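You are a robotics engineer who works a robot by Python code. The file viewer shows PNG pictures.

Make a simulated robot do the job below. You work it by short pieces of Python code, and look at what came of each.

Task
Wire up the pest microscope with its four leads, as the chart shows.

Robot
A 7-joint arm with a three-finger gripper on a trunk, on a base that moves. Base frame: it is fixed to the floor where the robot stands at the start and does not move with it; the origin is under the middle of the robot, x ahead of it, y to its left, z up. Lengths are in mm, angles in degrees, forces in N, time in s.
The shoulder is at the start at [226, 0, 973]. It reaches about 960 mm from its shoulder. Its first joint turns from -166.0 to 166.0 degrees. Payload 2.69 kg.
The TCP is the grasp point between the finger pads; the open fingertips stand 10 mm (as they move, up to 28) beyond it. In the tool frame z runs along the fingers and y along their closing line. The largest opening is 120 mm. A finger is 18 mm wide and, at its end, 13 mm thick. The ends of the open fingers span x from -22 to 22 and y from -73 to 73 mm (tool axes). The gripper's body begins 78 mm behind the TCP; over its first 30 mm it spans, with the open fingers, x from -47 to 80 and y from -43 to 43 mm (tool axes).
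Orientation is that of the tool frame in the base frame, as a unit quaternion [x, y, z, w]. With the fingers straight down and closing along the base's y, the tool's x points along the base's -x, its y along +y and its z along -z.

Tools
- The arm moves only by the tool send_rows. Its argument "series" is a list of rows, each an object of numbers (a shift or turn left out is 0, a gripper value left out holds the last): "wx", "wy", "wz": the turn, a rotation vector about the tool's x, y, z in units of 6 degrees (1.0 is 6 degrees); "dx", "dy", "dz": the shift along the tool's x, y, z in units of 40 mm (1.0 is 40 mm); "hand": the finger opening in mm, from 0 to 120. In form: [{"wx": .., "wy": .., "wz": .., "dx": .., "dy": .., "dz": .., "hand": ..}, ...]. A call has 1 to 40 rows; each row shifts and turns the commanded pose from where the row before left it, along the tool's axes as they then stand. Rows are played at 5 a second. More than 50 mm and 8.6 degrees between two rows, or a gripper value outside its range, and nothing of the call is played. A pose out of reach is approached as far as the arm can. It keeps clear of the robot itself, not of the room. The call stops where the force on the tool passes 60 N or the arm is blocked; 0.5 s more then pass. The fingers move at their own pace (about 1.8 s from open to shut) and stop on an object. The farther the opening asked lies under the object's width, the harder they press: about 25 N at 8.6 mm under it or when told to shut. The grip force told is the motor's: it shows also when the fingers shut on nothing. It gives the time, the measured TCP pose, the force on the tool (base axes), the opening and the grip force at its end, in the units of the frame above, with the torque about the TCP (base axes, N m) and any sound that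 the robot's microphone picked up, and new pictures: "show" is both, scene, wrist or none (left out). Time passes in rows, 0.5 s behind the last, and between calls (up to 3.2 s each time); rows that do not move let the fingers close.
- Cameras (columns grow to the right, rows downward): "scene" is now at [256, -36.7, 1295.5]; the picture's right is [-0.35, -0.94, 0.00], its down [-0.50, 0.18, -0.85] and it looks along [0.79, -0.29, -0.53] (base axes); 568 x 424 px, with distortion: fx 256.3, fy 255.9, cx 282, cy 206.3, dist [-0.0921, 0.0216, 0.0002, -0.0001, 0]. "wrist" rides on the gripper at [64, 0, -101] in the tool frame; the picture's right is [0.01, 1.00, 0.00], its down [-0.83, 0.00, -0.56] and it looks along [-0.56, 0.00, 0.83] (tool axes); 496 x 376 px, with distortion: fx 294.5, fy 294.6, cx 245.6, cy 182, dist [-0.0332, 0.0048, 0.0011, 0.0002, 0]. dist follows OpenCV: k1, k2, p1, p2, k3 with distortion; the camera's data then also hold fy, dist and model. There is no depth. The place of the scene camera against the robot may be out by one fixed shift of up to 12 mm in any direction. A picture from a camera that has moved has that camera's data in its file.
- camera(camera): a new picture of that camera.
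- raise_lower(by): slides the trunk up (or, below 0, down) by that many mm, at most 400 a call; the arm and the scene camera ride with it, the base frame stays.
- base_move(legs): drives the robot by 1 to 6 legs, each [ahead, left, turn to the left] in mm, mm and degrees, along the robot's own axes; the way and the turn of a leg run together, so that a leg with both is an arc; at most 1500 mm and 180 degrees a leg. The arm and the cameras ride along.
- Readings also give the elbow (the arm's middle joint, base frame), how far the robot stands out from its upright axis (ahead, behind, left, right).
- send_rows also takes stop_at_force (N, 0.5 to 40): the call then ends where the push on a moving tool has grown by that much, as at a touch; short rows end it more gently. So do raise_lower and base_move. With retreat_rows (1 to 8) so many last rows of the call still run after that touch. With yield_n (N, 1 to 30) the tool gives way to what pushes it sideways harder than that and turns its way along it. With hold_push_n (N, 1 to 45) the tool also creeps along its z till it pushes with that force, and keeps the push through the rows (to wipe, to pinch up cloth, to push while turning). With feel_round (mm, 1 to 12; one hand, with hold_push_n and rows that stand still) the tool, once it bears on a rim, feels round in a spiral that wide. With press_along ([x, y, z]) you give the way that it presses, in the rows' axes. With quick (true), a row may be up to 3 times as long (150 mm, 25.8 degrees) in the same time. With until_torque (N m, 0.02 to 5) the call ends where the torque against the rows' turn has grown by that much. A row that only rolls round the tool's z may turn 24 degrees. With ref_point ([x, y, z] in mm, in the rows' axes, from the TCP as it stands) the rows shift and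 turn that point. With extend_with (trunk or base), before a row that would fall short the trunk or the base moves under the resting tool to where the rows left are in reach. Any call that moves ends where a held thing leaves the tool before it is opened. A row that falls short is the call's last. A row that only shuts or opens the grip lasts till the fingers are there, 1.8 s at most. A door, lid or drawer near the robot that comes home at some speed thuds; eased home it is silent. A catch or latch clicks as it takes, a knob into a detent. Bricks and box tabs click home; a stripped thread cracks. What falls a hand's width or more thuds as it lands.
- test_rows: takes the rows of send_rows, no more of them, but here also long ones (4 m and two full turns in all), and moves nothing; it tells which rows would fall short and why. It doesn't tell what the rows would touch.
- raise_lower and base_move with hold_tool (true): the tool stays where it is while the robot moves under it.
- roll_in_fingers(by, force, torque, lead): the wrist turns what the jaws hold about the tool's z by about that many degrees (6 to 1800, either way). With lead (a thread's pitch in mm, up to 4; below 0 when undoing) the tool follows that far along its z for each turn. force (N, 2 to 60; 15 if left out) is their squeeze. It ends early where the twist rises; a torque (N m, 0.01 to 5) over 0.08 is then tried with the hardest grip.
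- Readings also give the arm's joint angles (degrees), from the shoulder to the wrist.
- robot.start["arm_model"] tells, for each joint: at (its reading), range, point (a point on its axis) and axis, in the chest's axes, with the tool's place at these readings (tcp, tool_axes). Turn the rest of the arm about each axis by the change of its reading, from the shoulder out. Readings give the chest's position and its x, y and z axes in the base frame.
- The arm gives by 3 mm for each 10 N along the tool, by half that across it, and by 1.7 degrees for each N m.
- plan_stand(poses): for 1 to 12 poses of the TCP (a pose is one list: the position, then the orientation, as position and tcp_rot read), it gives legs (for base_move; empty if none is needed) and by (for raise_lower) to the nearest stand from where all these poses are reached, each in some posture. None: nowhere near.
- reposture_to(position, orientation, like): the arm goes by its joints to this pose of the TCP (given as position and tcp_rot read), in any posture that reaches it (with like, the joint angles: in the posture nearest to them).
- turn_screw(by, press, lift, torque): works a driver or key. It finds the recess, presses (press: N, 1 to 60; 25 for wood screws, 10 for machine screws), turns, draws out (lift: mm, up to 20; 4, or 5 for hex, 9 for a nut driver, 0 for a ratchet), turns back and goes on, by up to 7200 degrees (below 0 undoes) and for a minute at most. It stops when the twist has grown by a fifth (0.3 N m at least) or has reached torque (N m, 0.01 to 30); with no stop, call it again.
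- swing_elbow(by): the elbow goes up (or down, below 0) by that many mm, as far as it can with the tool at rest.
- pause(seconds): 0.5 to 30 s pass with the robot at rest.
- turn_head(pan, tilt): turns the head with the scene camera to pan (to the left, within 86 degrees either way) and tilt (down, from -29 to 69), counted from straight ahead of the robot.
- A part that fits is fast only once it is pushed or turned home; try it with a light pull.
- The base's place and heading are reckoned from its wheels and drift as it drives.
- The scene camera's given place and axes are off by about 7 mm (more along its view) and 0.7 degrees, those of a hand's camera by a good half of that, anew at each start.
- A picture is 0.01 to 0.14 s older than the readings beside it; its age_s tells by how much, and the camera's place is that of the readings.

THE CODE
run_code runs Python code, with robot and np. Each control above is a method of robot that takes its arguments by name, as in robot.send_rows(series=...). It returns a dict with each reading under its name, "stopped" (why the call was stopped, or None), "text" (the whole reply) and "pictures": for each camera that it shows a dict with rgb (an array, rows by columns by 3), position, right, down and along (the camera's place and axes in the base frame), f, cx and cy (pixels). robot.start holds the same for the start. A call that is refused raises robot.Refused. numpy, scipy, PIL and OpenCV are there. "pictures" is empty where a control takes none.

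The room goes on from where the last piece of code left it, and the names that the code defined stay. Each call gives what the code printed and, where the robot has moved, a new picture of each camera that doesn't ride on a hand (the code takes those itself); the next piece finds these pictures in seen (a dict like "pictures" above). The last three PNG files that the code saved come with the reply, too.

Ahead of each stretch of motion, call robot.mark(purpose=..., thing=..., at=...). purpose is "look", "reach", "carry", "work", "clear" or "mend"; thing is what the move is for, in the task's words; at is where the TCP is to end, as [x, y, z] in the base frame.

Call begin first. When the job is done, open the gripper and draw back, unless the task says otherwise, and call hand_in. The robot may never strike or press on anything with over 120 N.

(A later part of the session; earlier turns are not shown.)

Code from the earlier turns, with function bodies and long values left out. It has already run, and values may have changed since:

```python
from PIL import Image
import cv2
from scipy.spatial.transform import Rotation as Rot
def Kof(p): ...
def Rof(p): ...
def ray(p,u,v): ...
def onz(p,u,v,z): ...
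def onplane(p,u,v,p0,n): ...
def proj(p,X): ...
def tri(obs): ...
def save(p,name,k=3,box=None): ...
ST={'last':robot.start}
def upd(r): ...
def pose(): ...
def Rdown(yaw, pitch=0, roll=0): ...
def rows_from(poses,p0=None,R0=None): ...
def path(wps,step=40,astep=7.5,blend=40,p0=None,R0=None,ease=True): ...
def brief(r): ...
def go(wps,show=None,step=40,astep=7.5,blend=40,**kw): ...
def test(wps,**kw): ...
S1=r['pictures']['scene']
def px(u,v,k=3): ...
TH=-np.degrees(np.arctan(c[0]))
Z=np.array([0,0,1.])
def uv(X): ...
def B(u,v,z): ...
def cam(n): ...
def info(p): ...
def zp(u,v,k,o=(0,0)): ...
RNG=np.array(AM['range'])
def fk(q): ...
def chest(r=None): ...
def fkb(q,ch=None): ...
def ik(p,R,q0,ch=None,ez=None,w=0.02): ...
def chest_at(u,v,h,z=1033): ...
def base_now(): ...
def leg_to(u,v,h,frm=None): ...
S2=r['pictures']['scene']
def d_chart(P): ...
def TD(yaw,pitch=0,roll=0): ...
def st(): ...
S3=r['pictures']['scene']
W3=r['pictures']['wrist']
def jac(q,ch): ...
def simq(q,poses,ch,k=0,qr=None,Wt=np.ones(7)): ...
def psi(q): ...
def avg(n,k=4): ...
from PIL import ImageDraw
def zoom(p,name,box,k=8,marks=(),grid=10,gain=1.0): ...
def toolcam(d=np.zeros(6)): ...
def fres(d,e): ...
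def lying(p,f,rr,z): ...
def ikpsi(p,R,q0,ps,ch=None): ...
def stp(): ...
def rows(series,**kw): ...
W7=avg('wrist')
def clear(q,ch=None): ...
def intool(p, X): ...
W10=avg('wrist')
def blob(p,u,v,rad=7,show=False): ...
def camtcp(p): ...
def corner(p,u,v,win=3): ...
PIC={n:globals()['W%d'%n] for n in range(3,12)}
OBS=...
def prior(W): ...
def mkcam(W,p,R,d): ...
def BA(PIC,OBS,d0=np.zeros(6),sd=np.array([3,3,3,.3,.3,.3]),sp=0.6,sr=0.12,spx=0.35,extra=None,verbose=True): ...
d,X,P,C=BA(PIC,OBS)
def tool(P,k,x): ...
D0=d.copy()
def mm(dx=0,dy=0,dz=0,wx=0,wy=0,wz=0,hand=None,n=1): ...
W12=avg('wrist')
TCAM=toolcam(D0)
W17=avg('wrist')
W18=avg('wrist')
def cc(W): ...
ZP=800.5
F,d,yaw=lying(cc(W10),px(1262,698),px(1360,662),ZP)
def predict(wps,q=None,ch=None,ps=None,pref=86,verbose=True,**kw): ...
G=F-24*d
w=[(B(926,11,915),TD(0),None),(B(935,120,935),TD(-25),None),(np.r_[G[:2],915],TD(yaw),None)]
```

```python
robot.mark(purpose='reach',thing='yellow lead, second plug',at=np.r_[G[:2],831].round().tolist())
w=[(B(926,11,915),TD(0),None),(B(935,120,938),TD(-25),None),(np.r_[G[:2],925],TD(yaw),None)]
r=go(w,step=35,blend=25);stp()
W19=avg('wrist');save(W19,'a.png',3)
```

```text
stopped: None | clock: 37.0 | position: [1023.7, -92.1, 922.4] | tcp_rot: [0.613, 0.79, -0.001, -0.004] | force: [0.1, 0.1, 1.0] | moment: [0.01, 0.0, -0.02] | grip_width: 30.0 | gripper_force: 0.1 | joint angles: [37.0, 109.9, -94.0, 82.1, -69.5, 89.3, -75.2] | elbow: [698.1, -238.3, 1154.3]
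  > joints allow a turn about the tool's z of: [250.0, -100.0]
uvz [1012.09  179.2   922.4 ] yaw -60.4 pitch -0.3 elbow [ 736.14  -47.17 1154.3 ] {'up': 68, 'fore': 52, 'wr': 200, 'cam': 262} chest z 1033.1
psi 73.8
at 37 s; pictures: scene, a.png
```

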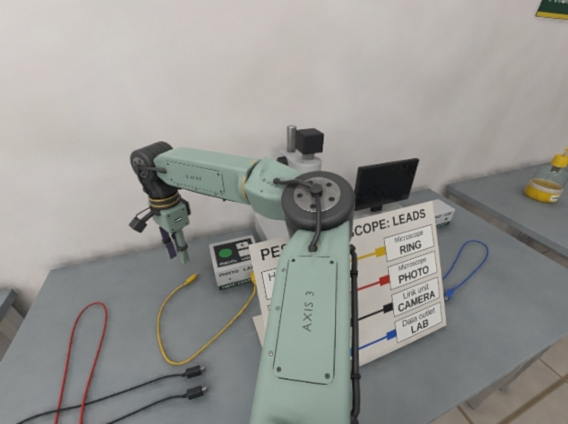

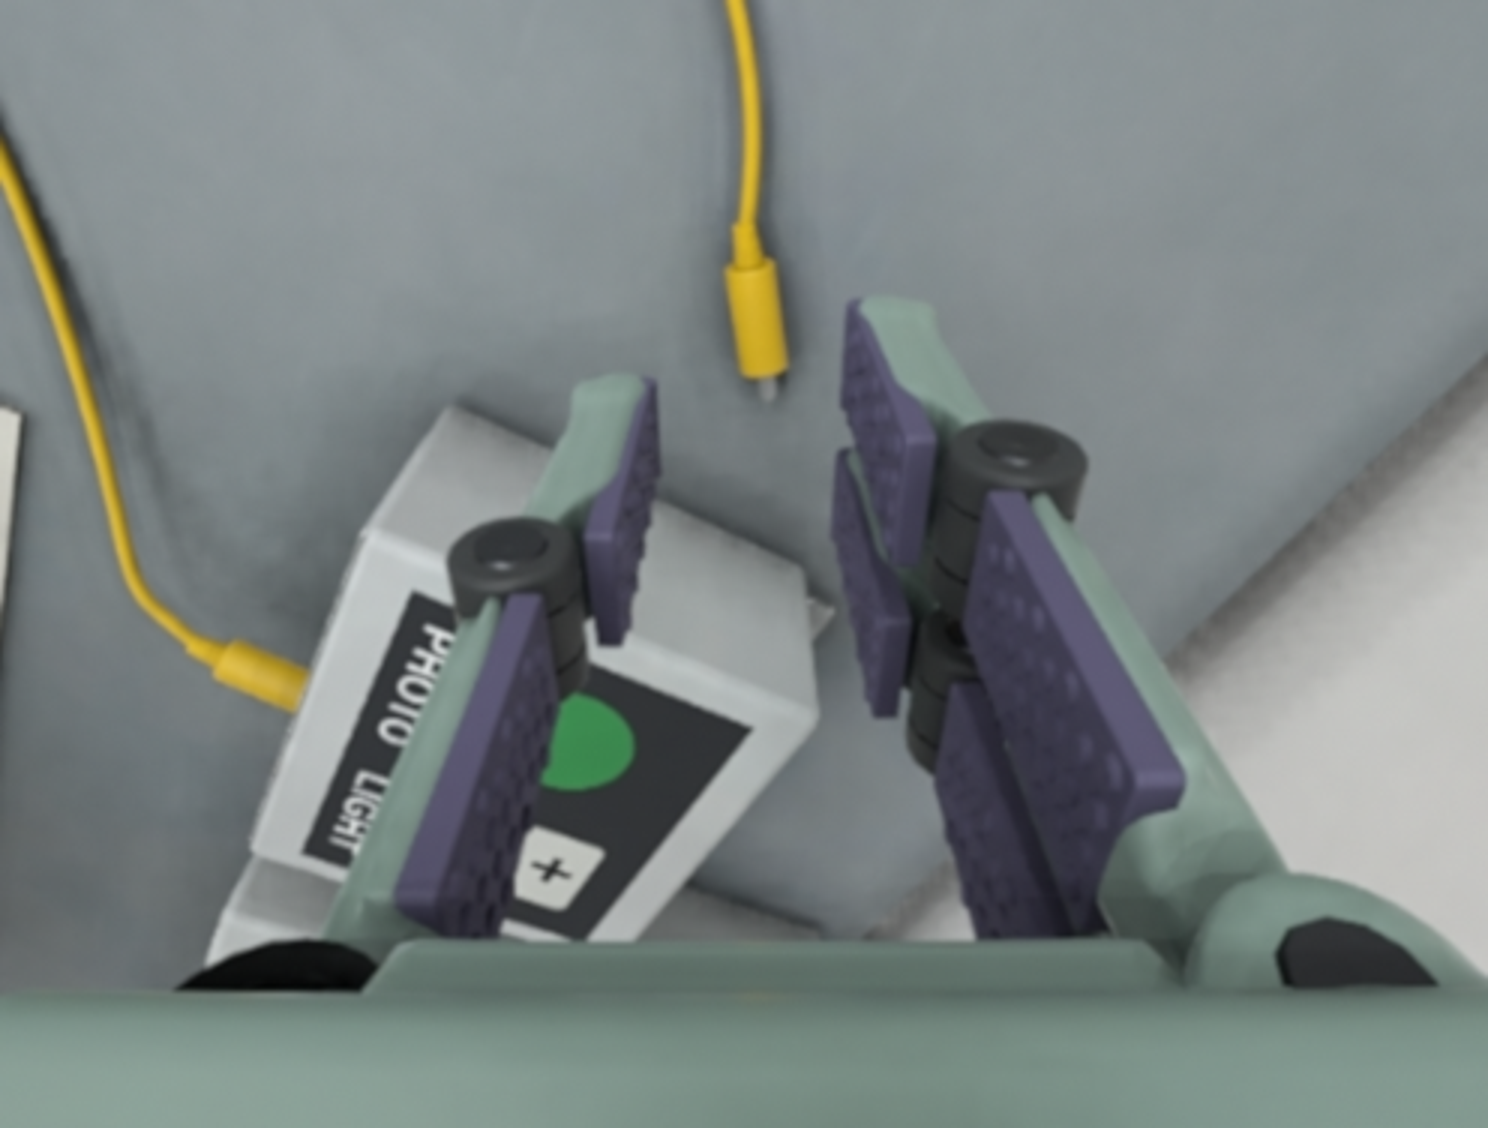

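```python
from scipy.optimize import minimize
def soft(p,col):
    c=p['rgb'].astype(float);R_,G_,B_=c[...,0],c[...,1],c[...,2];s=c.sum(2)+20
    if col=='y': m=((R_+G_)/2-B_)/s; lo,hi=0.02,0.30
    if col=='r': m=(R_-(G_+B_)/2)/s; lo,hi=0.0,0.40
    if col=='b': m=(B_-(G_+R_)/2)/s; lo,hi=0.05,0.32
    if col=='k': m=-c.mean(2); lo,hi=-105,-62
    return np.clip((m-lo)/(hi-lo),0,1)
def cyl(x0,x1,r0,r1):
    a=np.linspace(0,2*np.pi,24,endpoint=False)
    return np.r_[np.c_[np.full(24,x0),r0*np.cos(a),r0*np.sin(a)],np.c_[np.full(24,x1),r1*np.cos(a),r1*np.sin(a)]]
def boxp(x0,x1,w,h): return np.array([[x,y,z] for x in(x0,x1) for y in(-w/2,w/2) for z in(-h/2,h/2)],float)
def render(c,parts,F,Rm,box,k=6):
    im=np.zeros(((box[3]-box[1])*k,(box[2]-box[0])*k),np.uint8)
    for P_ in parts:
        q=(proj(c,F+Rm.apply(P_))-np.array(box[:2])+.5)*k-.5
        cv2.fillConvexPoly(im,cv2.convexHull((q*16).round().astype(np.int32)),255,cv2.LINE_8,4)
    return cv2.GaussianBlur(cv2.resize(im.astype(np.float32)/255,(box[2]-box[0],box[3]-box[1]),interpolation=cv2.INTER_AREA),(0,0),0.8)
def outline(c,parts,F,Rm,name,box,k=10,gain=1.):
    im=Image.fromarray(np.clip(c['rgb']*float(gain),0,255).astype(np.uint8)).crop(box); im=im.resize((im.width*k,im.height*k),Image.BICUBIC); dr=ImageDraw.Draw(im)
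    for P_ in parts:
        q=(proj(c,F+Rm.apply(P_))-np.array(box[:2])+.5)*k; h=cv2.convexHull(q.astype(np.float32))[:,0]; dr.line([tuple(x) for x in np.r_[h,h[:1]]],fill=(0,255,255))
    im.save(name)
def RZ(yaw,pitch=0): return Rot.from_euler('z',TH+yaw,degrees=True)*Rot.from_euler('y',-pitch,degrees=True)
def fitplug(c,col,parts,F,yaw,name='a.png',k=10,gain=1.):
    q=proj(c,F+RZ(yaw).apply(np.concatenate(parts)));box=tuple(int(x) for x in np.r_[np.maximum(q.min(0)-8,0),np.minimum(q.max(0)+9,[496,376])])
    m=soft(c,col)[box[1]:box[3],box[0]:box[2]]
    f=lambda x:((render(c,parts,F+[x[0],x[1],0],RZ(yaw+x[2]),box)-m)**2).sum()
    s=minimize(f,[0,0,0],method='Nelder-Mead',options=dict(initial_simplex=np.r_[np.zeros((1,3)),np.diag([2,2,4.])],xatol=.03,fatol=.01))
    F=F+[s.x[0],s.x[1],0];yaw=yaw+s.x[2];print('fit front',uv(F),'yaw %.1f res %.1f'%(yaw,s.fun))
    outline(c,parts,F,RZ(yaw),name,box,k,gain);return F,RZ(yaw).apply([1,0,0]),yaw
YP=[cyl(-28,0,6.5,6.5),cyl(-40,-28,2.9,3.9)]
c=cc(W19);F,d,yaw=lying(c,px(763,369),px(750,264),ZP)
F,d,yaw=fitplug(c,'y',YP,F,yaw)
c=cc(W7);F7,d7,y7=lying(c,(248.3,188),(249,141.5),ZP);F7,d7,y7=fitplug(c,'y',YP,F7,y7,'b.png')
p,R=prior(W7);print(R.inv().apply(F7-p))
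```

```text
front [1028.2   161.23  800.5 ] len 28.2 yaw -52.9
fit front [1027.92  161.66  800.5 ] yaw -52.9 res 46.2
front [968.41 187.57 800.5 ] len 27.8 yaw -116.0
fit front [968.93 188.78 800.5 ] yaw -116.7 res 89.7
[-22.84  -0.71  30.29]
at 37 s; pictures: a.png, b.png
```

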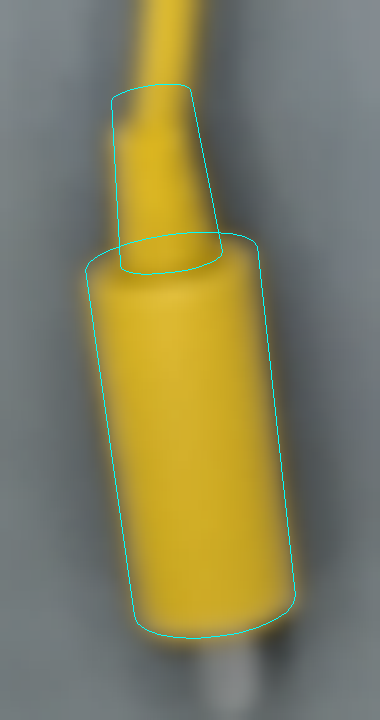

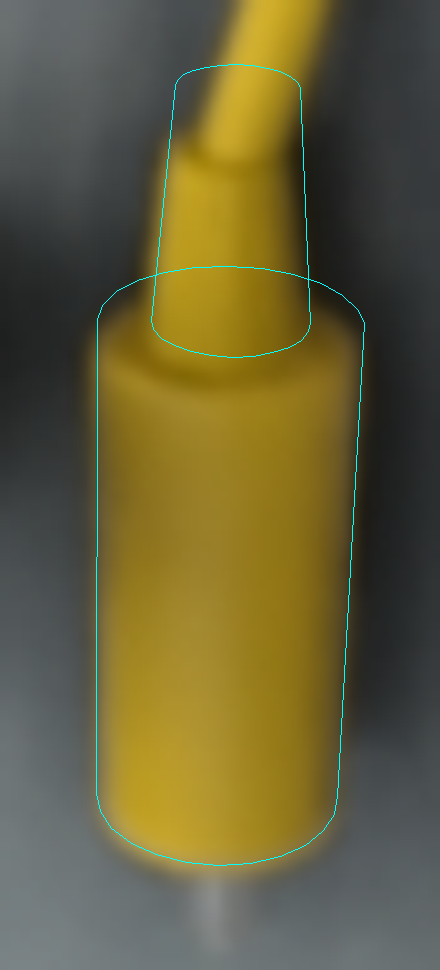

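```python
YP=[cyl(-28,0,6.5,6.5),cyl(-38,-28,2.9,3.9)]
EST={}
def setpose(p,R):
    ST['last']=dict(ST['last']); ST['last']['position']=list(p); ST['last']['tcp_rot']=list(R.as_quat())
def grasp_pose(F,yaw,xf=24.2,z=831.2):
    R=TD(yaw); p=F-R.apply([-xf,-0.6,0]); p[2]=z; return p,R
F,d,yaw=lying(cc(W19),px(763,369),px(750,264),ZP)
p,R=grasp_pose(F,yaw)
r=upd(robot.swing_elbow(by=100)); brief(r); stp()
p0,R0=prior(W19); p1,R1=pose(); setpose((2*p0+p1)/3+[0,0,0.5],R0)
predict([(p,R,None)],step=35)
r=go([(p,R,None)],step=35);stp()
W20=avg('wrist');zoom(W20,'a.png',(205,100,295,230),7,marks=proj(TCAM,[[x,-0.6,30.5] for x in(-24,4)]))
```

```text
front [1028.2   161.23  800.5 ] len 28.2 yaw -52.9
stopped: None | clock: 37.9 | position: [1023.7, -92.2, 922.3] | tcp_rot: [0.612, 0.791, -0.001, -0.002] | force: [-0.4, -0.5, 1.0] | moment: [0.0, 0.0, -0.01] | grip_width: 30.0 | gripper_force: 0.1 | joint angles: [33.9, 122.9, -110.8, 82.3, -53.5, 77.4, -81.6] | elbow: [685.8, -207.2, 1218.4]
  > out of reach, approached as far as the arm can: row 1
uvz [1012.12  179.1   922.3 ] yaw -60.3 pitch -0.1 elbow [ 716.13  -20.37 1218.4 ] {'up': 132, 'fore': 106, 'wr': 199, 'cam': 261} chest z 1033.2
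psi 53.4
end [  35.  109. -106.   86.  -69.   76.  -82.] psi 65 min {'up': 54, 'fore': 22, 'wr': 200, 'cam': 260, 'lim': 4, 'err': 0}
stopped: None | clock: 39.2 | position: [1026.8, -91.1, 829.8] | tcp_rot: [0.56, 0.828, 0.003, 0.002] | force: [0.2, 0.1, 0.4] | moment: [0.02, -0.01, -0.02] | grip_width: 30.0 | gripper_force: 0.0 | joint angles: [35.7, 109.1, -106.3, 85.8, -69.1, 75.7, -82.0] | elbow: [701.6, -236.1, 1141.5]
  > joints allow a turn about the tool's z of: [260.0, -90.0]
uvz [1014.82  180.98  829.8 ] yaw -53.0 pitch -0.0 elbow [ 738.94  -44.13 1141.5 ] {'up': 55, 'fore': 21, 'wr': 200, 'cam': 270} chest z 1031.4
psi 65.3
at 39 s; pictures: scene, a.png
```

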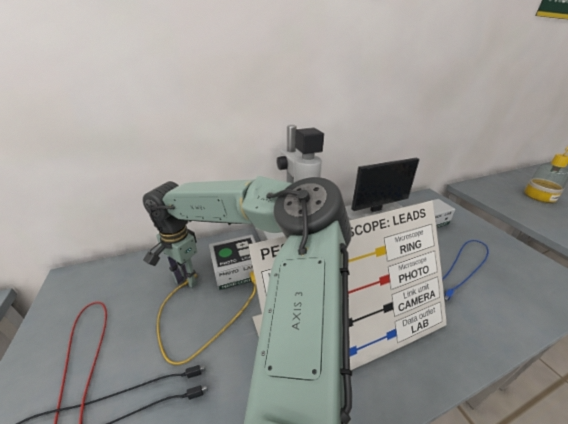

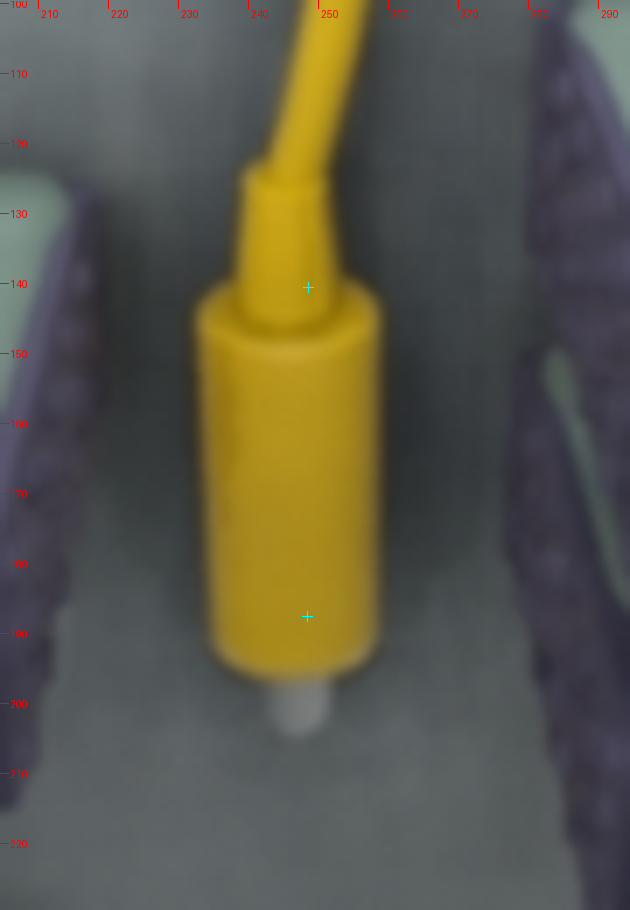

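```python
r=rows(mm(dx=-1.6,dy=-1.0,hand=22)+[dict(hand=0),{}])
W21=avg('wrist');zoom(W21,'a.png',(205,100,295,230),7,marks=proj(TCAM,[[x,-0.6,30.5] for x in(-24,4)]),gain=1.3)
# reach to RING from here and from stands further right
for vb in (124,-30,-100):
    ch=chest_at(213,vb,0,1032)
    for n,v in dict(RING=-150,PHOTOm=-207,VIDEO=-265,PHOTOh=70).items():
        o=[]
        for z,ps in((915,86),(858,66)):
            x,e=ikpsi(B(917,v,z),TD(0),np.array([70,110,-95,100,-70,80,-150.]),ps,ch);c=clear(x,ch);o.append(f"{x.round()} fore {c['fore']:.0f} up {c['up']:.0f}")
        print(vb,n,*o)
```

```text
stopped: None | clock: 40.3 | position: [1026.5, -91.9, 829.4] | tcp_rot: [0.56, 0.828, 0.003, 0.002] | force: [0.6, 0.4, -0.3] | moment: [0.0, 0.0, -0.02] | grip_width: 13.4 | gripper_force: 24.9 | joint angles: [35.8, 109.1, -106.4, 85.8, -69.1, 75.6, -82.1] | elbow: [703.0, -239.6, 1142.0]
  > mean force: [0.25, -0.06, 0.22]
  > joints allow a turn about the tool's z of: [260.0, -90.0]
uvz [1014.74  180.13  829.4 ] yaw -53.0 pitch -0.0 elbow [ 741.21  -47.14 1142.  ] {'up': 55, 'fore': 21, 'wr': 199, 'cam': 270} chest z 1031.4
psi 65.2
124 RING [  75.  101.  -84.   89.  -79.   96. -165.] fore 40 up 185 [  75.  112. -103.   91.  -68.   78. -168.] fore 18 up 210
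124 PHOTOm [  76.  101.  -85.   81.  -79.   96. -174.] fore 40 up 189 [  75.  110. -104.   84.  -68.   79. -176.] fore 16 up 209
124 VIDEO [  75.  101.  -87.   71.  -80.   97. -183.] fore 39 up 184 [  75.  109. -106.   74.  -67.   81. -185.] fore 13 up 200
124 PHOTOh [  60.  102.  -81.  105.  -77.   95. -134.] fore 37 up 115 [  60.  114.  -99.  107.  -69.   76. -137.] fore 30 up 153
-30 RING [  67.  101.  -82.  102.  -77.   95. -143.] fore 39 up 144 [  66.  113.  -99.  105.  -69.   76. -146.] fore 26 up 178
-30 PHOTOm [  71.  101.  -82.   99.  -77.   96. -151.] fore 40 up 164 [  70.  113. -100.  101.  -69.   76. -154.] fore 23 up 195
-30 VIDEO [  74.  101.  -83.   93.  -78.   96. -159.] fore 40 up 179 [  73.  112. -102.   96.  -69.   77. -162.] fore 20 up 206
-30 PHOTOh [  41.  102.  -82.  103.  -77.   95. -116.] fore 17 up 43 [  41.  113.  -99.  106.  -69.   76. -119.] fore 42 up 93
-100 RING [  60.  102.  -81.  105.  -77.   95. -133.] fore 37 up 114 [  59.  114.  -99.  107.  -69.   76. -137.] fore 30 up 151
-100 PHOTOm [  66.  102.  -82.  103.  -77.   95. -141.] fore 39 up 139 [  65.  113.  -99.  105.  -69.   76. -144.] fore 27 up 173
-100 VIDEO [  70.  101.  -82.  100.  -77.   95. -149.] fore 40 up 162 [  69.  113. -100.  102.  -69.   76. -152.] fore 24 up 192
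-100 PHOTOh [  31.  101.  -82.   99.  -77.   95. -111.] fore 11 up 18 [  31.  113. -100.  102.  -69.   76. -114.] fore 44 up 73
at 40 s; pictures: scene, a.png
```

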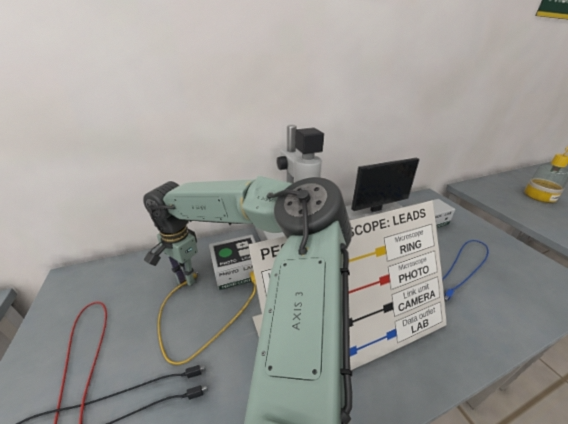

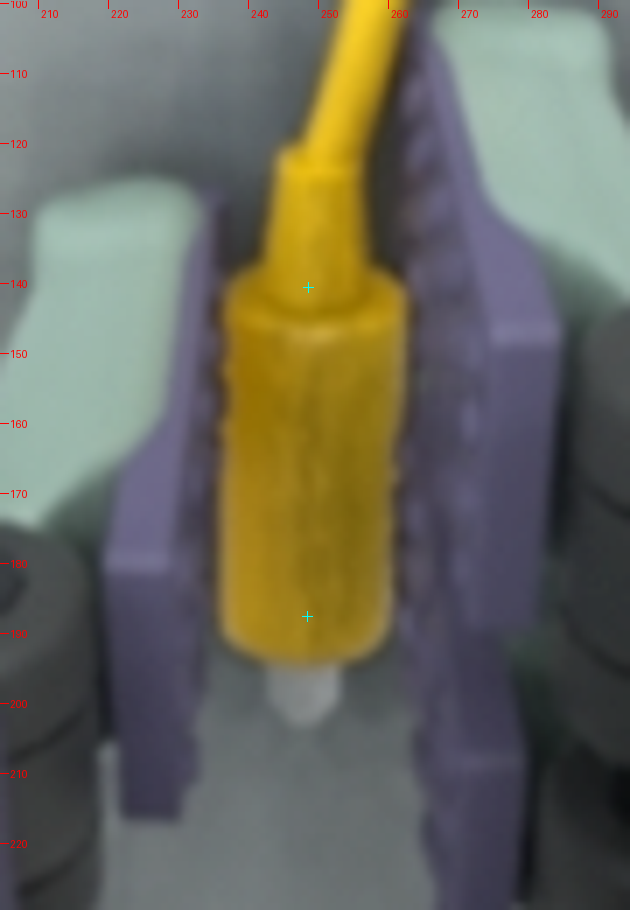

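```python
zoom(S2,'a.png',(265,115,335,220),9);zoom(S1,'b.png',(295,85,365,170),9)
```

```text
at 40 s; pictures: a.png, b.png
```

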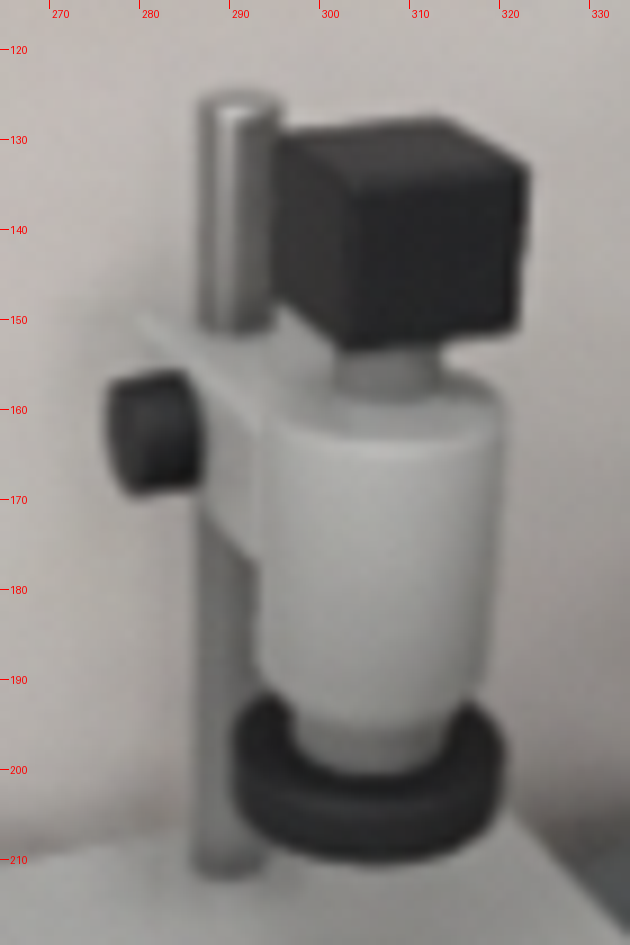

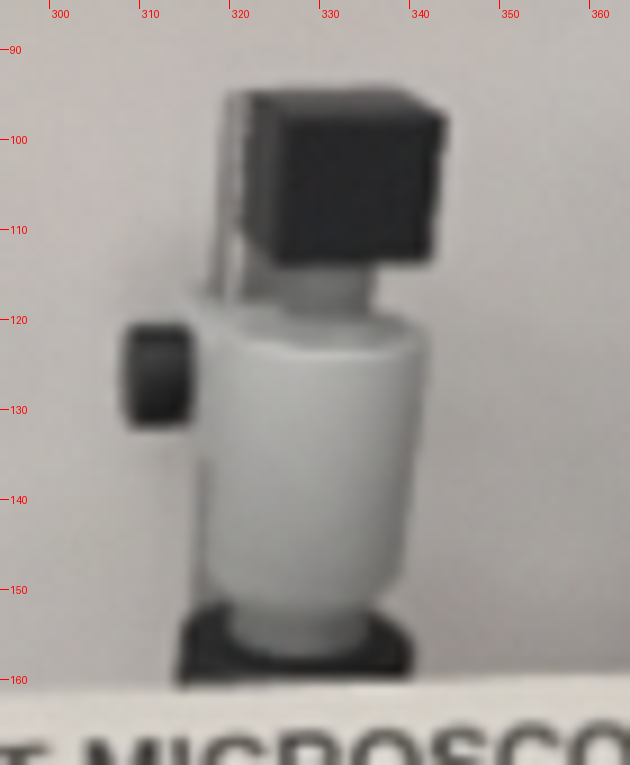

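```python
for n,a,b in [('cubeFTR',(344,97.3),(323.3,133)),('cubeFBR',(342.3,113.7),(322,151)),('cubeFBL',(325,114),(303,153.3)),('bodytop',(330.5,120.5),(307.3,159)),('ring',(327.3,155.5),(305.5,197.5))]:
    X,e=tri([(S1,*a),(S2,*b)]);print(n,uv(X),np.round(e,1))
print('ring r',15/256*np.dot(X-S2['position'],S2['along']))
w=[(B(1010,180,905),TD(-50),None),(B(935,150,928),TD(-15),None),(B(917,100,920),TD(0),None),(B(917,20,912),TD(0),None)]
predict(w,step=35,pref=80);predict(w,step=35,pref=86);
```

```text
cubeFTR [1012.07 -212.88 1178.74] [0. 0.]
cubeFBR [1012.97 -213.57 1132.42] [0.3 0.3]
cubeFBL [1014.82 -162.12 1131.73] [0.7 0.7]
bodytop [1036.11 -185.67 1106.58] [0.3 0.3]
ring [1029.61 -183.6   995.09] [0.6 0.6]
ring r 41.895569223848845
end [  66.  106.  -85.  103.  -73.   91. -142.] psi 80 min {'up': 54, 'fore': 22, 'wr': 55, 'cam': 26, 'lim': 15, 'err': 0}
end [  66.  101.  -82.  103.  -77.   95. -141.] psi 86 min {'up': 54, 'fore': 22, 'wr': 55, 'cam': 26, 'lim': 15, 'err': 0}
at 40 s; pictures: none, as the robot has not moved
```

```python
p,R=W3['tcp']
for b in [(152,272),(145,248),(152,281),(131,245)]:
    print([R.inv().apply(onplane(S3,b[0]-5,b[1]-2,p+R.apply([0,y,0]),R.apply([0,1,0]))-p).round() for y in(-20,0,20)])
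robot.mark(purpose='carry',thing='yellow lead to microscope RING',at=B(918,-150,858).round().tolist())
r=go(w,step=35,blend=30);stp()
W22=avg('wrist');save(W22,'a.png',3)
```

```text
[array([ -53.,  -20., -113.]), array([-48.,  -0., -96.]), array([-44.,  20., -79.])]
[array([ -56.,  -20., -152.]), array([ -51.,   -0., -138.]), array([ -47.,   20., -124.])]
[array([-48., -20., -98.]), array([-44.,   0., -79.]), array([-39.,  20., -61.])]
[array([ -42.,  -20., -162.]), array([ -37.,   -0., -148.]), array([ -32.,   20., -135.])]
stopped: None | clock: 43.3 | position: [889.1, -222.3, 914.4] | tcp_rot: [0.132, 0.991, -0.002, -0.003] | force: [-0.4, 0.0, -0.6] | moment: [0.02, 0.0, 0.02] | grip_width: 13.4 | gripper_force: 24.5 | joint angles: [66.3, 105.1, -84.5, 103.4, -74.0, 92.0, -141.6] | elbow: [546.1, -333.6, 1130.7]
  > joints allow a turn about the tool's z of: [320.0, -30.0]
uvz [916.29  18.29 914.4 ] yaw 0.0 pitch -0.3 elbow [ 614.4  -178.95 1130.7 ] {'up': 152, 'fore': 48, 'wr': 55, 'cam': 25} chest z 1033.1
psi 81.3
at 43 s; pictures: scene, a.png
```

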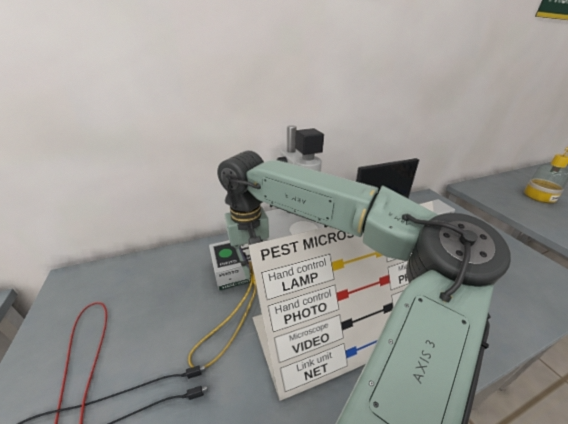

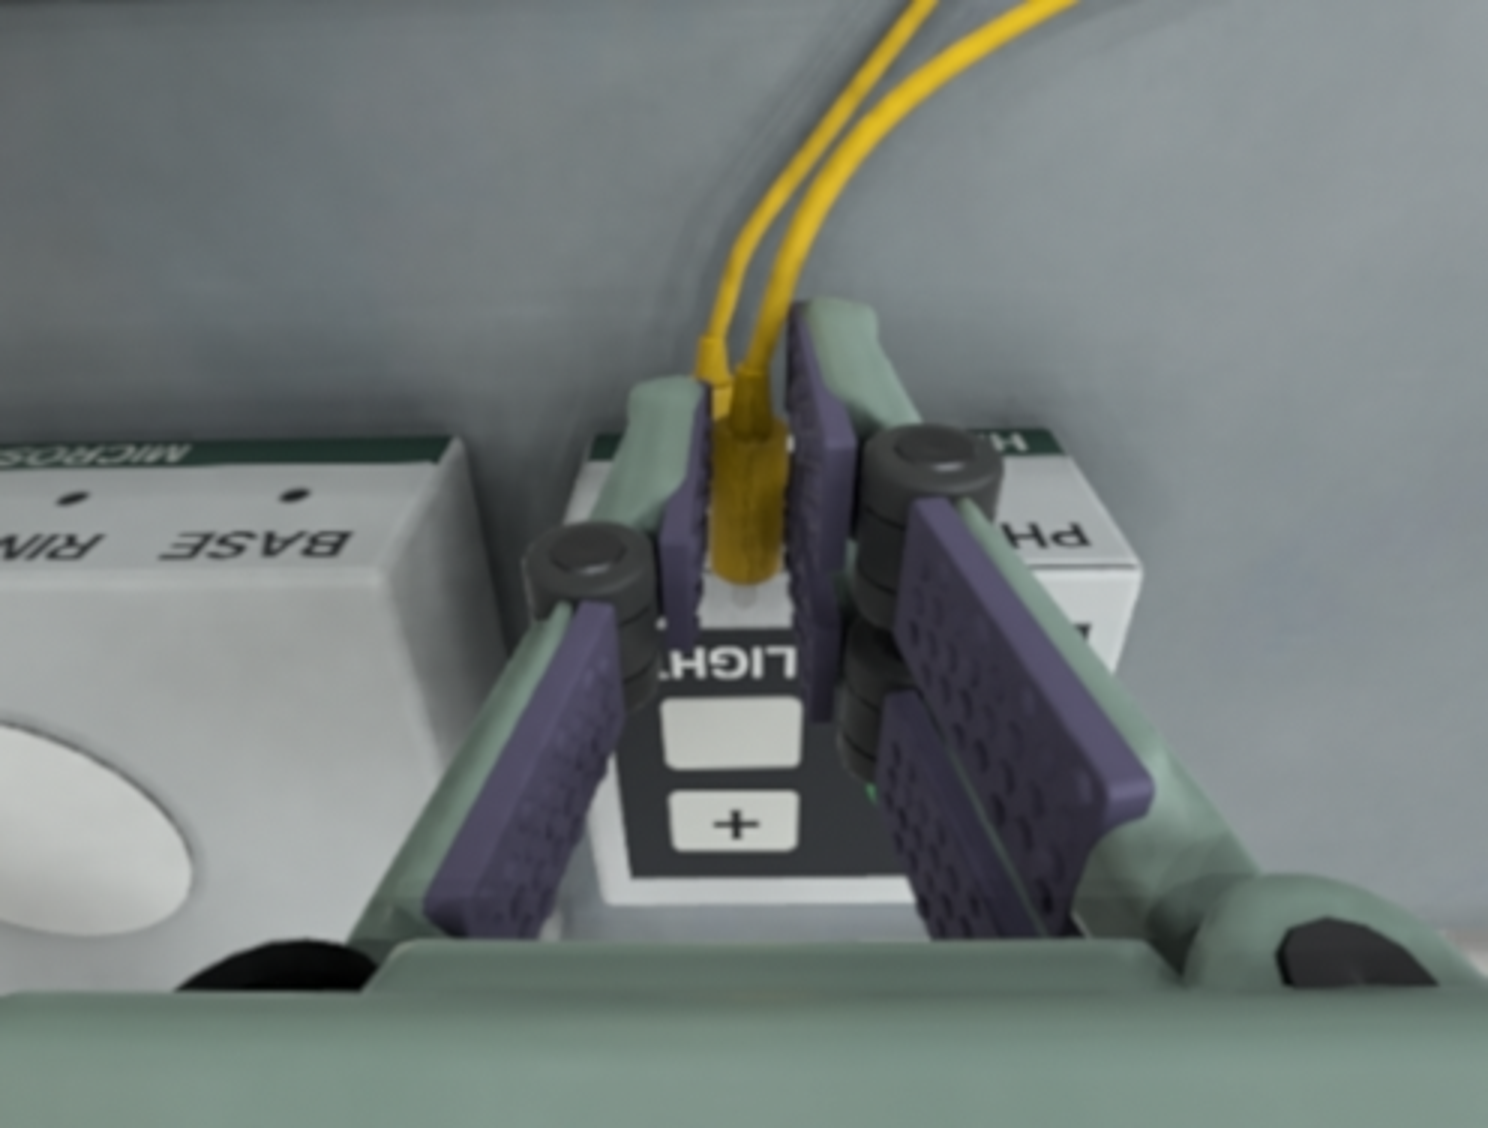

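```python
r=upd(robot.base_move(legs=[[0,-160,0]])); brief(r); stp(); print(r['robot x, y, heading'],uv(base_now()[0]))
W23=avg('wrist');save(W23,'a.png',3)
```

```text
stopped: None | clock: 45.5 | position: [847.4, -374.5, 915.1] | tcp_rot: [0.132, 0.991, -0.002, -0.003] | force: [-0.3, 0.3, -0.1] | moment: [-0.01, -0.01, -0.02] | grip_width: 13.4 | gripper_force: 24.8 | joint angles: [66.2, 105.2, -84.6, 103.4, -74.0, 92.0, -141.5] | elbow: [506.3, -480.9, 1130.7]
uvz [ 915.9  -139.51  915.1 ] yaw 0.0 pitch -0.3 elbow [ 614.57 -331.53 1130.7 ] {'up': 154, 'fore': 50, 'wr': 54, 'cam': 24} chest z 1034.4
psi 81.1
[199.8, -87.7, -15.2] [215.79 -32.32   0.  ]
at 45 s; pictures: scene, a.png
```

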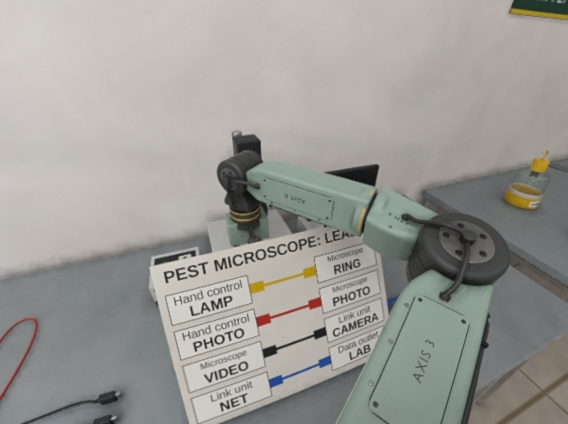

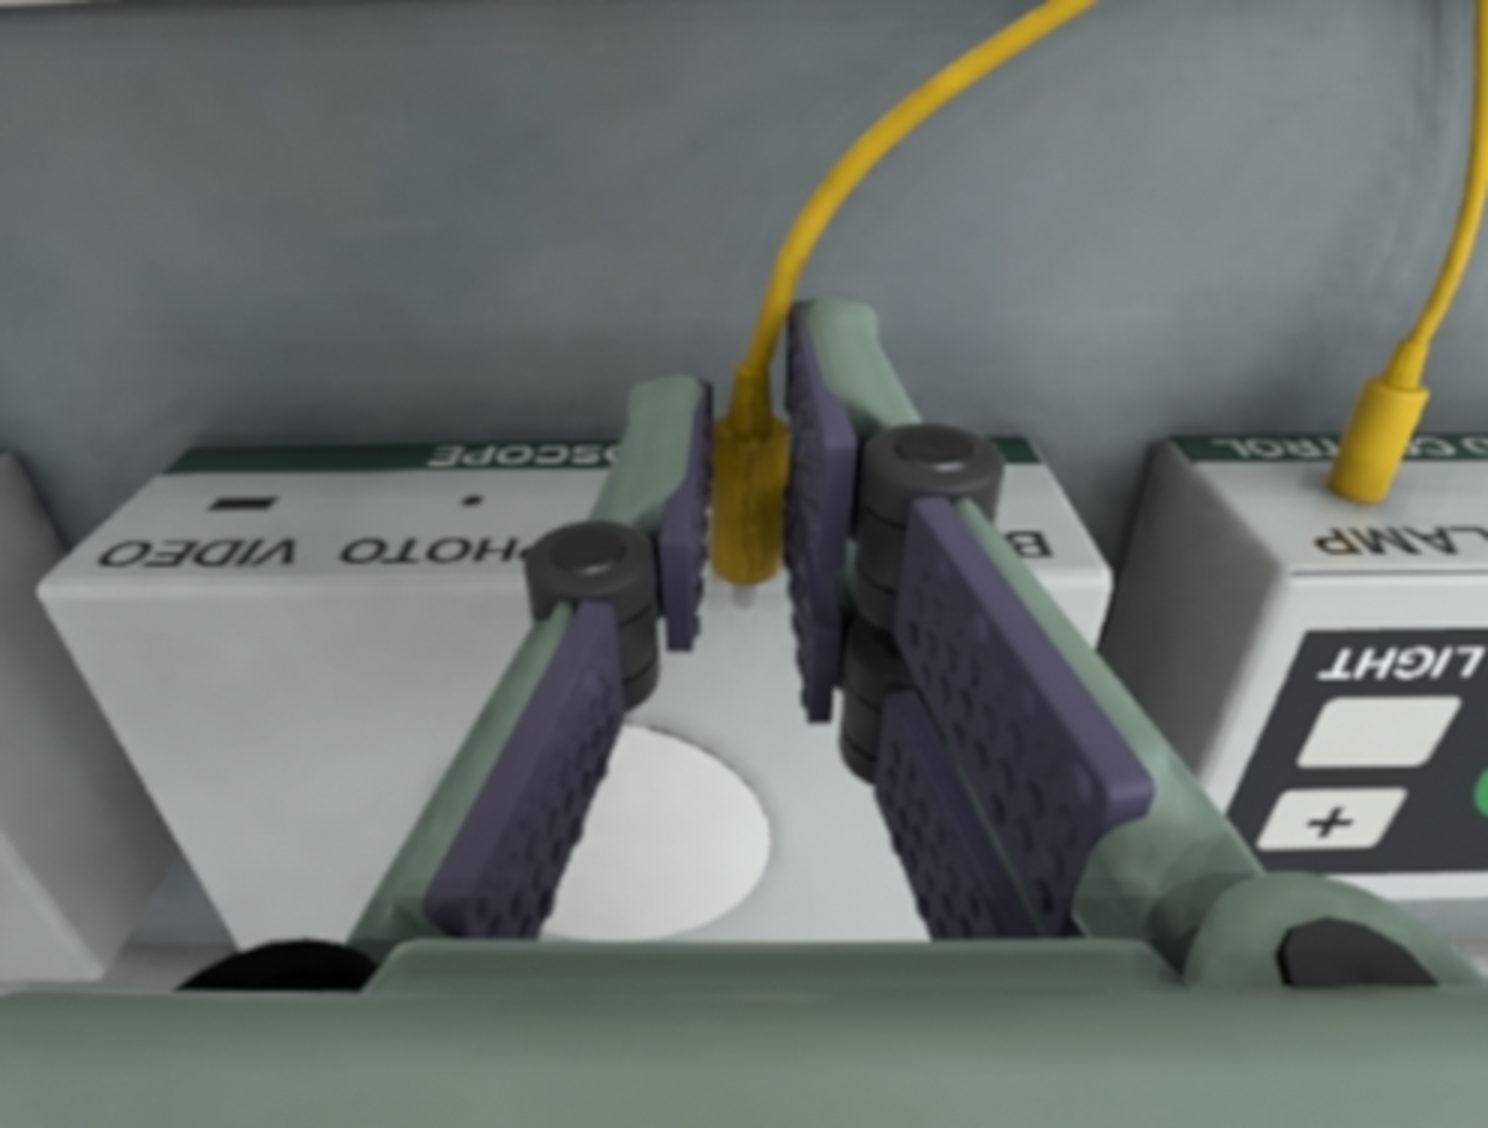

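```python
for n in (13,14,15,16,17,18,19,20,21,22,23): PIC[n]=globals()['W%d'%n]
def near(n,k,kind='blob',**kw):
    W=PIC[k];q=proj(mkcam(W,*prior(W),D0),X[n])[0]
    return blob(W,*q,**kw) if kind=='blob' else corner(W,*q)
OBS['LAMP'][12]=blob(W12,247,208,8)
for k in (12,17,18,22): OBS['BASE'][k]=near('BASE',k,rad=8)
OBS['RING'][22]=near('RING',22)
for k in (12,17,18): OBS['blackFR'][k]=near('blackFR',k,'c') if k==12 else None
OBS['blackFR']={k:v for k,v in OBS['blackFR'].items() if v}
for k in (12,17,18,22): OBS['bandHL'][k]=near('bandHL',k,'c');OBS['bandML'][k]=near('bandML',k,'c')
OBS['plus'][22]=blob(W22,*px(737,824),9);OBS['plus'][19]=blob(W19,*px(552,868),9)
OBS['PHOTOh']={17:blob(W17,*px(718,375,2)),18:blob(W18,*px(718,375,2)),10:blob(W10,*px(1034,561),4)}
def ex(d,X,P,C):
    a=tool(P,7,X['yF']);b=tool(P,17,X['LAMP']);return np.r_[(a-b)/np.array([.5,.3,.3]),(P[17][0][2]-P[7][0][2]-28.4)/.5]
d,X,P,C=BA(PIC,OBS,extra=ex)
print(tool(P,7,X['yF']))
```

```text
Traceback (most recent call last):
  File "code51", line 7, in <module>
    for k in (12,17,18,22): OBS['BASE'][k]=near('BASE',k,rad=8)
                                           ~~~~^^^^^^^^^^^^^^^^
  File "code51", line 4, in near
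    W=PIC[k];q=proj(mkcam(W,*prior(W),D0),X[n])[0]
                                          ~^^^
IndexError: only integers, slices (`:`), ellipsis (`...`), numpy.newaxis (`None`) and integer or boolean arrays are valid indices
at 45 s; pictures: none, as the robot has not moved
```

```python
OBS['BASE']={k:v for k,v in OBS['BASE'].items()}
_,MX,MP,MC=BA(PIC,OBS,verbose=False)
def near(n,k,kind='blob',**kw):
    W=PIC[k];q=proj(mkcam(W,*prior(W),D0),MX[n])[0]
    return blob(W,*q,**kw) if kind=='blob' else corner(W,*q)
for k in (12,17,18,22): OBS['BASE'][k]=near('BASE',k,rad=8)
OBS['RING'][22]=near('RING',22)
OBS['blackFR'][12]=near('blackFR',12,'c')
for k in (12,17,18,22): OBS['bandHL'][k]=near('bandHL',k,'c');OBS['bandML'][k]=near('bandML',k,'c')
OBS['plus'][22]=blob(W22,*px(737,824),9);OBS['plus'][19]=blob(W19,*px(552,868),9)
OBS['PHOTOh']={17:blob(W17,*px(718,375,2)),18:blob(W18,*px(718,375,2)),10:blob(W10,*px(1034,561),4)}
def ex(d,X,P,C):
    a=tool(P,7,X['yF']);b=tool(P,17,X['LAMP']);return np.r_[(a-b)/np.array([.5,.3,.3]),(P[17][0][2]-P[7][0][2]-28.4)/.5]
D1,MX,MP,MC=BA(PIC,OBS,extra=ex)
print(tool(MP,7,MX['yF']))
```

```text
mount [-1.46 -2.17 -1.34  0.1  -0.    0.19] [0.89 1.95 2.68 0.18 0.18 0.21] cost 55.56667485512105
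BASE [958.73 -93.1  828.41] [0.2, 0.1, 0.1, 0.1, 0.0, 0.1, 0.2]
RING [ 959.62 -150.45  828.17] [0.0, 0.1, 0.1]
LAMP [957.6   10.05 828.02] [0.1, 0.1, 0.1]
blackFR [974.07 -14.65 862.25] [0.2, 0.2, 0.1, 0.1]
bandHL [956.23 101.52 812.12] [0.3, 0.1, 0.1, 0.1, 0.1, 0.1]
bandML [959.19 -62.63 811.38] [0.2, 0.0, 0.2, 0.2, 0.2, 0.0, 0.1]
plus [1040.45   16.53  862.52] [0.4, 0.4, 1.7, 0.7, 0.2]
foot [847.74  37.37 790.92] [0.9, 0.2, 0.3]
yF [968.72 187.75 800.06] [0.1, 0.2, 0.1, 0.1, 0.1]
yR [980.87 212.88 799.81] [0.1, 0.5, 0.1, 0.0, 0.3]
PHOTOh [960.82  73.01 821.98] [0.1, 0.1, 0.1]
3 [ 761.72  228.8  1000.72] [ 0.36 -0.85  0.03 -0.05 -0.11 -0.13]
4 [985.19 205.74 903.26] [-1.   -0.24 -0.07  0.02  0.02 -0.05]
5 [977.91 203.97 850.07] [-0.1   0.09  0.04  0.    0.   -0.01]
6 [980.27 207.04 828.85] [ 0.37  0.36 -0.35  0.01 -0.01 -0.  ]
7 [979.64 209.97 830.11] [ 0.47  0.72 -0.65  0.01 -0.    0.01]
9 [915.76  90.81 910.47] [-0.35  0.2   0.18  0.03  0.03  0.09]
10 [913.34   6.98 886.28] [ 0.04 -0.46  0.09 -0.01  0.11  0.  ]
11 [915.16   5.47 856.22] [ 0.21  0.36 -0.05 -0.03  0.01  0.  ]
12 [920.26  10.02 856.88] [-0.33 -0.19 -0.34 -0.04  0.02  0.01]
17 [932.98  10.77 858.2 ] [-0.03 -0.13  0.01  0.03  0.    0.  ]
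18 [932.83  10.71 857.95] [-0.36 -0.03  0.16 -0.04  0.02  0.03]
19 [1013.12  179.31  923.56] [ 0.2  -0.34  0.51 -0.07 -0.    0.03]
22 [916.14  18.78 915.57] [ 0.33  0.48  0.41  0.06 -0.09 -0.02]
[-24.72  -0.34  30.09]
at 45 s; pictures: none, as the robot has not moved
```

```python
D0=D1.copy();TCAM=toolcam(D0);ZS=828.2;ZP=800.0;TC=793.4
c=cc(W23)
Pm=onz(c,*blob(W23,*px(471,500)),ZS);Vi=onz(c,*blob(W23,*px(243,503),14),ZS);print(uv(Pm),uv(Vi))
print('PHOTOh',uv(onz(MC[17],*OBS['PHOTOh'][17],ZS)))
print('plus',uv(onz(c,*blob(W23,*px(1331,822),9),862.5)),'black',uv(onz(c,*corner(W23,*px(1305,632)),862.3)))
zoom(W23,'a.png',(55,140,175,195),10)
CMD=[B(915.9,-139.5,913.8),TD(0)]
def track(series):
    for row in series:
        CMD[0]=CMD[0]+CMD[1].apply([row.get(k,0)*40 for k in('dx','dy','dz')]);CMD[1]=CMD[1]*Rot.from_rotvec([row.get(k,0)*6 for k in('wx','wy','wz')],degrees=True)
def rows(series,**kw):
    r=upd(robot.send_rows(series=series,**kw)); track(series); brief(r); stp()
    if r['stopped'] or 'out of reach' in r['text']: CMD[:]=pose(); print('CMD reset')
    print('cmd',uv(CMD[0]),'diff',uv(pose()[0]-CMD[0]),(pose()[1]*CMD[1].inv()).as_rotvec(degrees=True))
    return r
def go(wps,step=40,astep=7.5,blend=30,pre=(),post=(),ease=True,**kw):
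    p0,R0=CMD
    for row in pre:
        p0=p0+R0.apply([row.get(k,0)*40 for k in('dx','dy','dz')])
    rs=list(pre)+rows_from(path(wps,step,astep,blend,p0,R0,ease),p0,R0)+list(post)
    while rs:
        part,rs=rs[:40],rs[40:]; r=rows(part,**kw)
        if r['stopped']: break
    return r
def swing(by=None):
    q=np.array(ST['last']['joint angles']);p,R,pts=fkb(q);ps=psi(q)
    while ps>35:
        x,e=ikpsi(p,R,q,ps-1)
        if x[1]>122.5 or x[2]<-140 or abs(x[6])>168: break
        q=x;ps-=1
    by=by or float(round(fkb(q)[2][3][2]-pts[3][2]))
    r=upd(robot.swing_elbow(by=by));print('swing',by,r['stopped']);stp()
```

```text
[ 959.31 -207.54  828.2 ] [ 960.14 -265.55  828.2 ]
PHOTOh [956.57  70.19 828.2 ]
plus [1037.97   16.58  862.5 ] black [972.64 -13.29 862.3 ]
at 45 s; pictures: a.png
```

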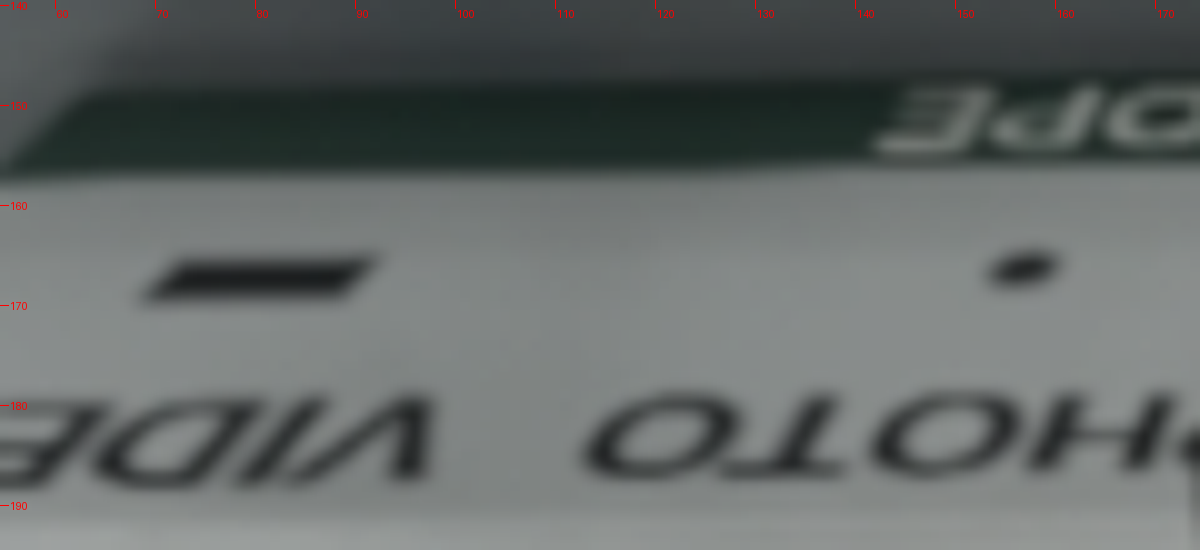

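```python
swing()
r=go([(B(918.8,-149.2,859.6),TD(0.5),None)],step=30)
W24=avg('wrist');zoom(W24,'a.png',(215,165,285,245),12,marks=proj(TCAM,[[x,-0.5,30.1] for x in(-25,-33.5,-39.5)]),gain=1.3)
def sock_in_tool(W,b,zt):
    return onplane(TCAM,*b,[0,0,zt],Z)
b=blob(W24,247,210,8);print(b,sock_in_tool(W24,b,30.3))
```

```text
swing 91.0 None
uvz [ 915.82 -139.23  915.2 ] yaw 0.0 pitch -0.3 elbow [ 599.22 -302.85 1218.1 ] {'up': 212, 'fore': 80, 'wr': 54, 'cam': 24} chest z 1034.3
psi 59.9
stopped: None | clock: 47.5 | position: [848.2, -384.8, 862.1] | tcp_rot: [0.129, 0.992, -0.001, -0.003] | force: [-0.2, 0.3, -0.5] | moment: [0.01, 0.02, -0.01] | grip_width: 13.4 | gripper_force: 25.5 | joint angles: [66.2, 109.3, -95.8, 104.3, -72.4, 80.3, -144.6] | elbow: [504.8, -477.1, 1147.5]
  > joints allow a turn about the tool's z of: [320.0, -30.0]
uvz [ 919.37 -149.25  862.1 ] yaw 0.4 pitch -0.3 elbow [ 612.12 -328.25 1147.5 ] {'up': 165, 'fore': 23, 'wr': 58, 'cam': 54} chest z 1034.1
psi 71.2
cmd [ 918.8 -149.2  859.6] diff [ 0.57 -0.05  2.5 ] [-0.07  0.36 -0.14]
(np.float64(248.48124592302673), np.float64(207.4792889758643)) [-38.29  -0.11  30.3 ]
at 48 s; pictures: scene, a.png
```

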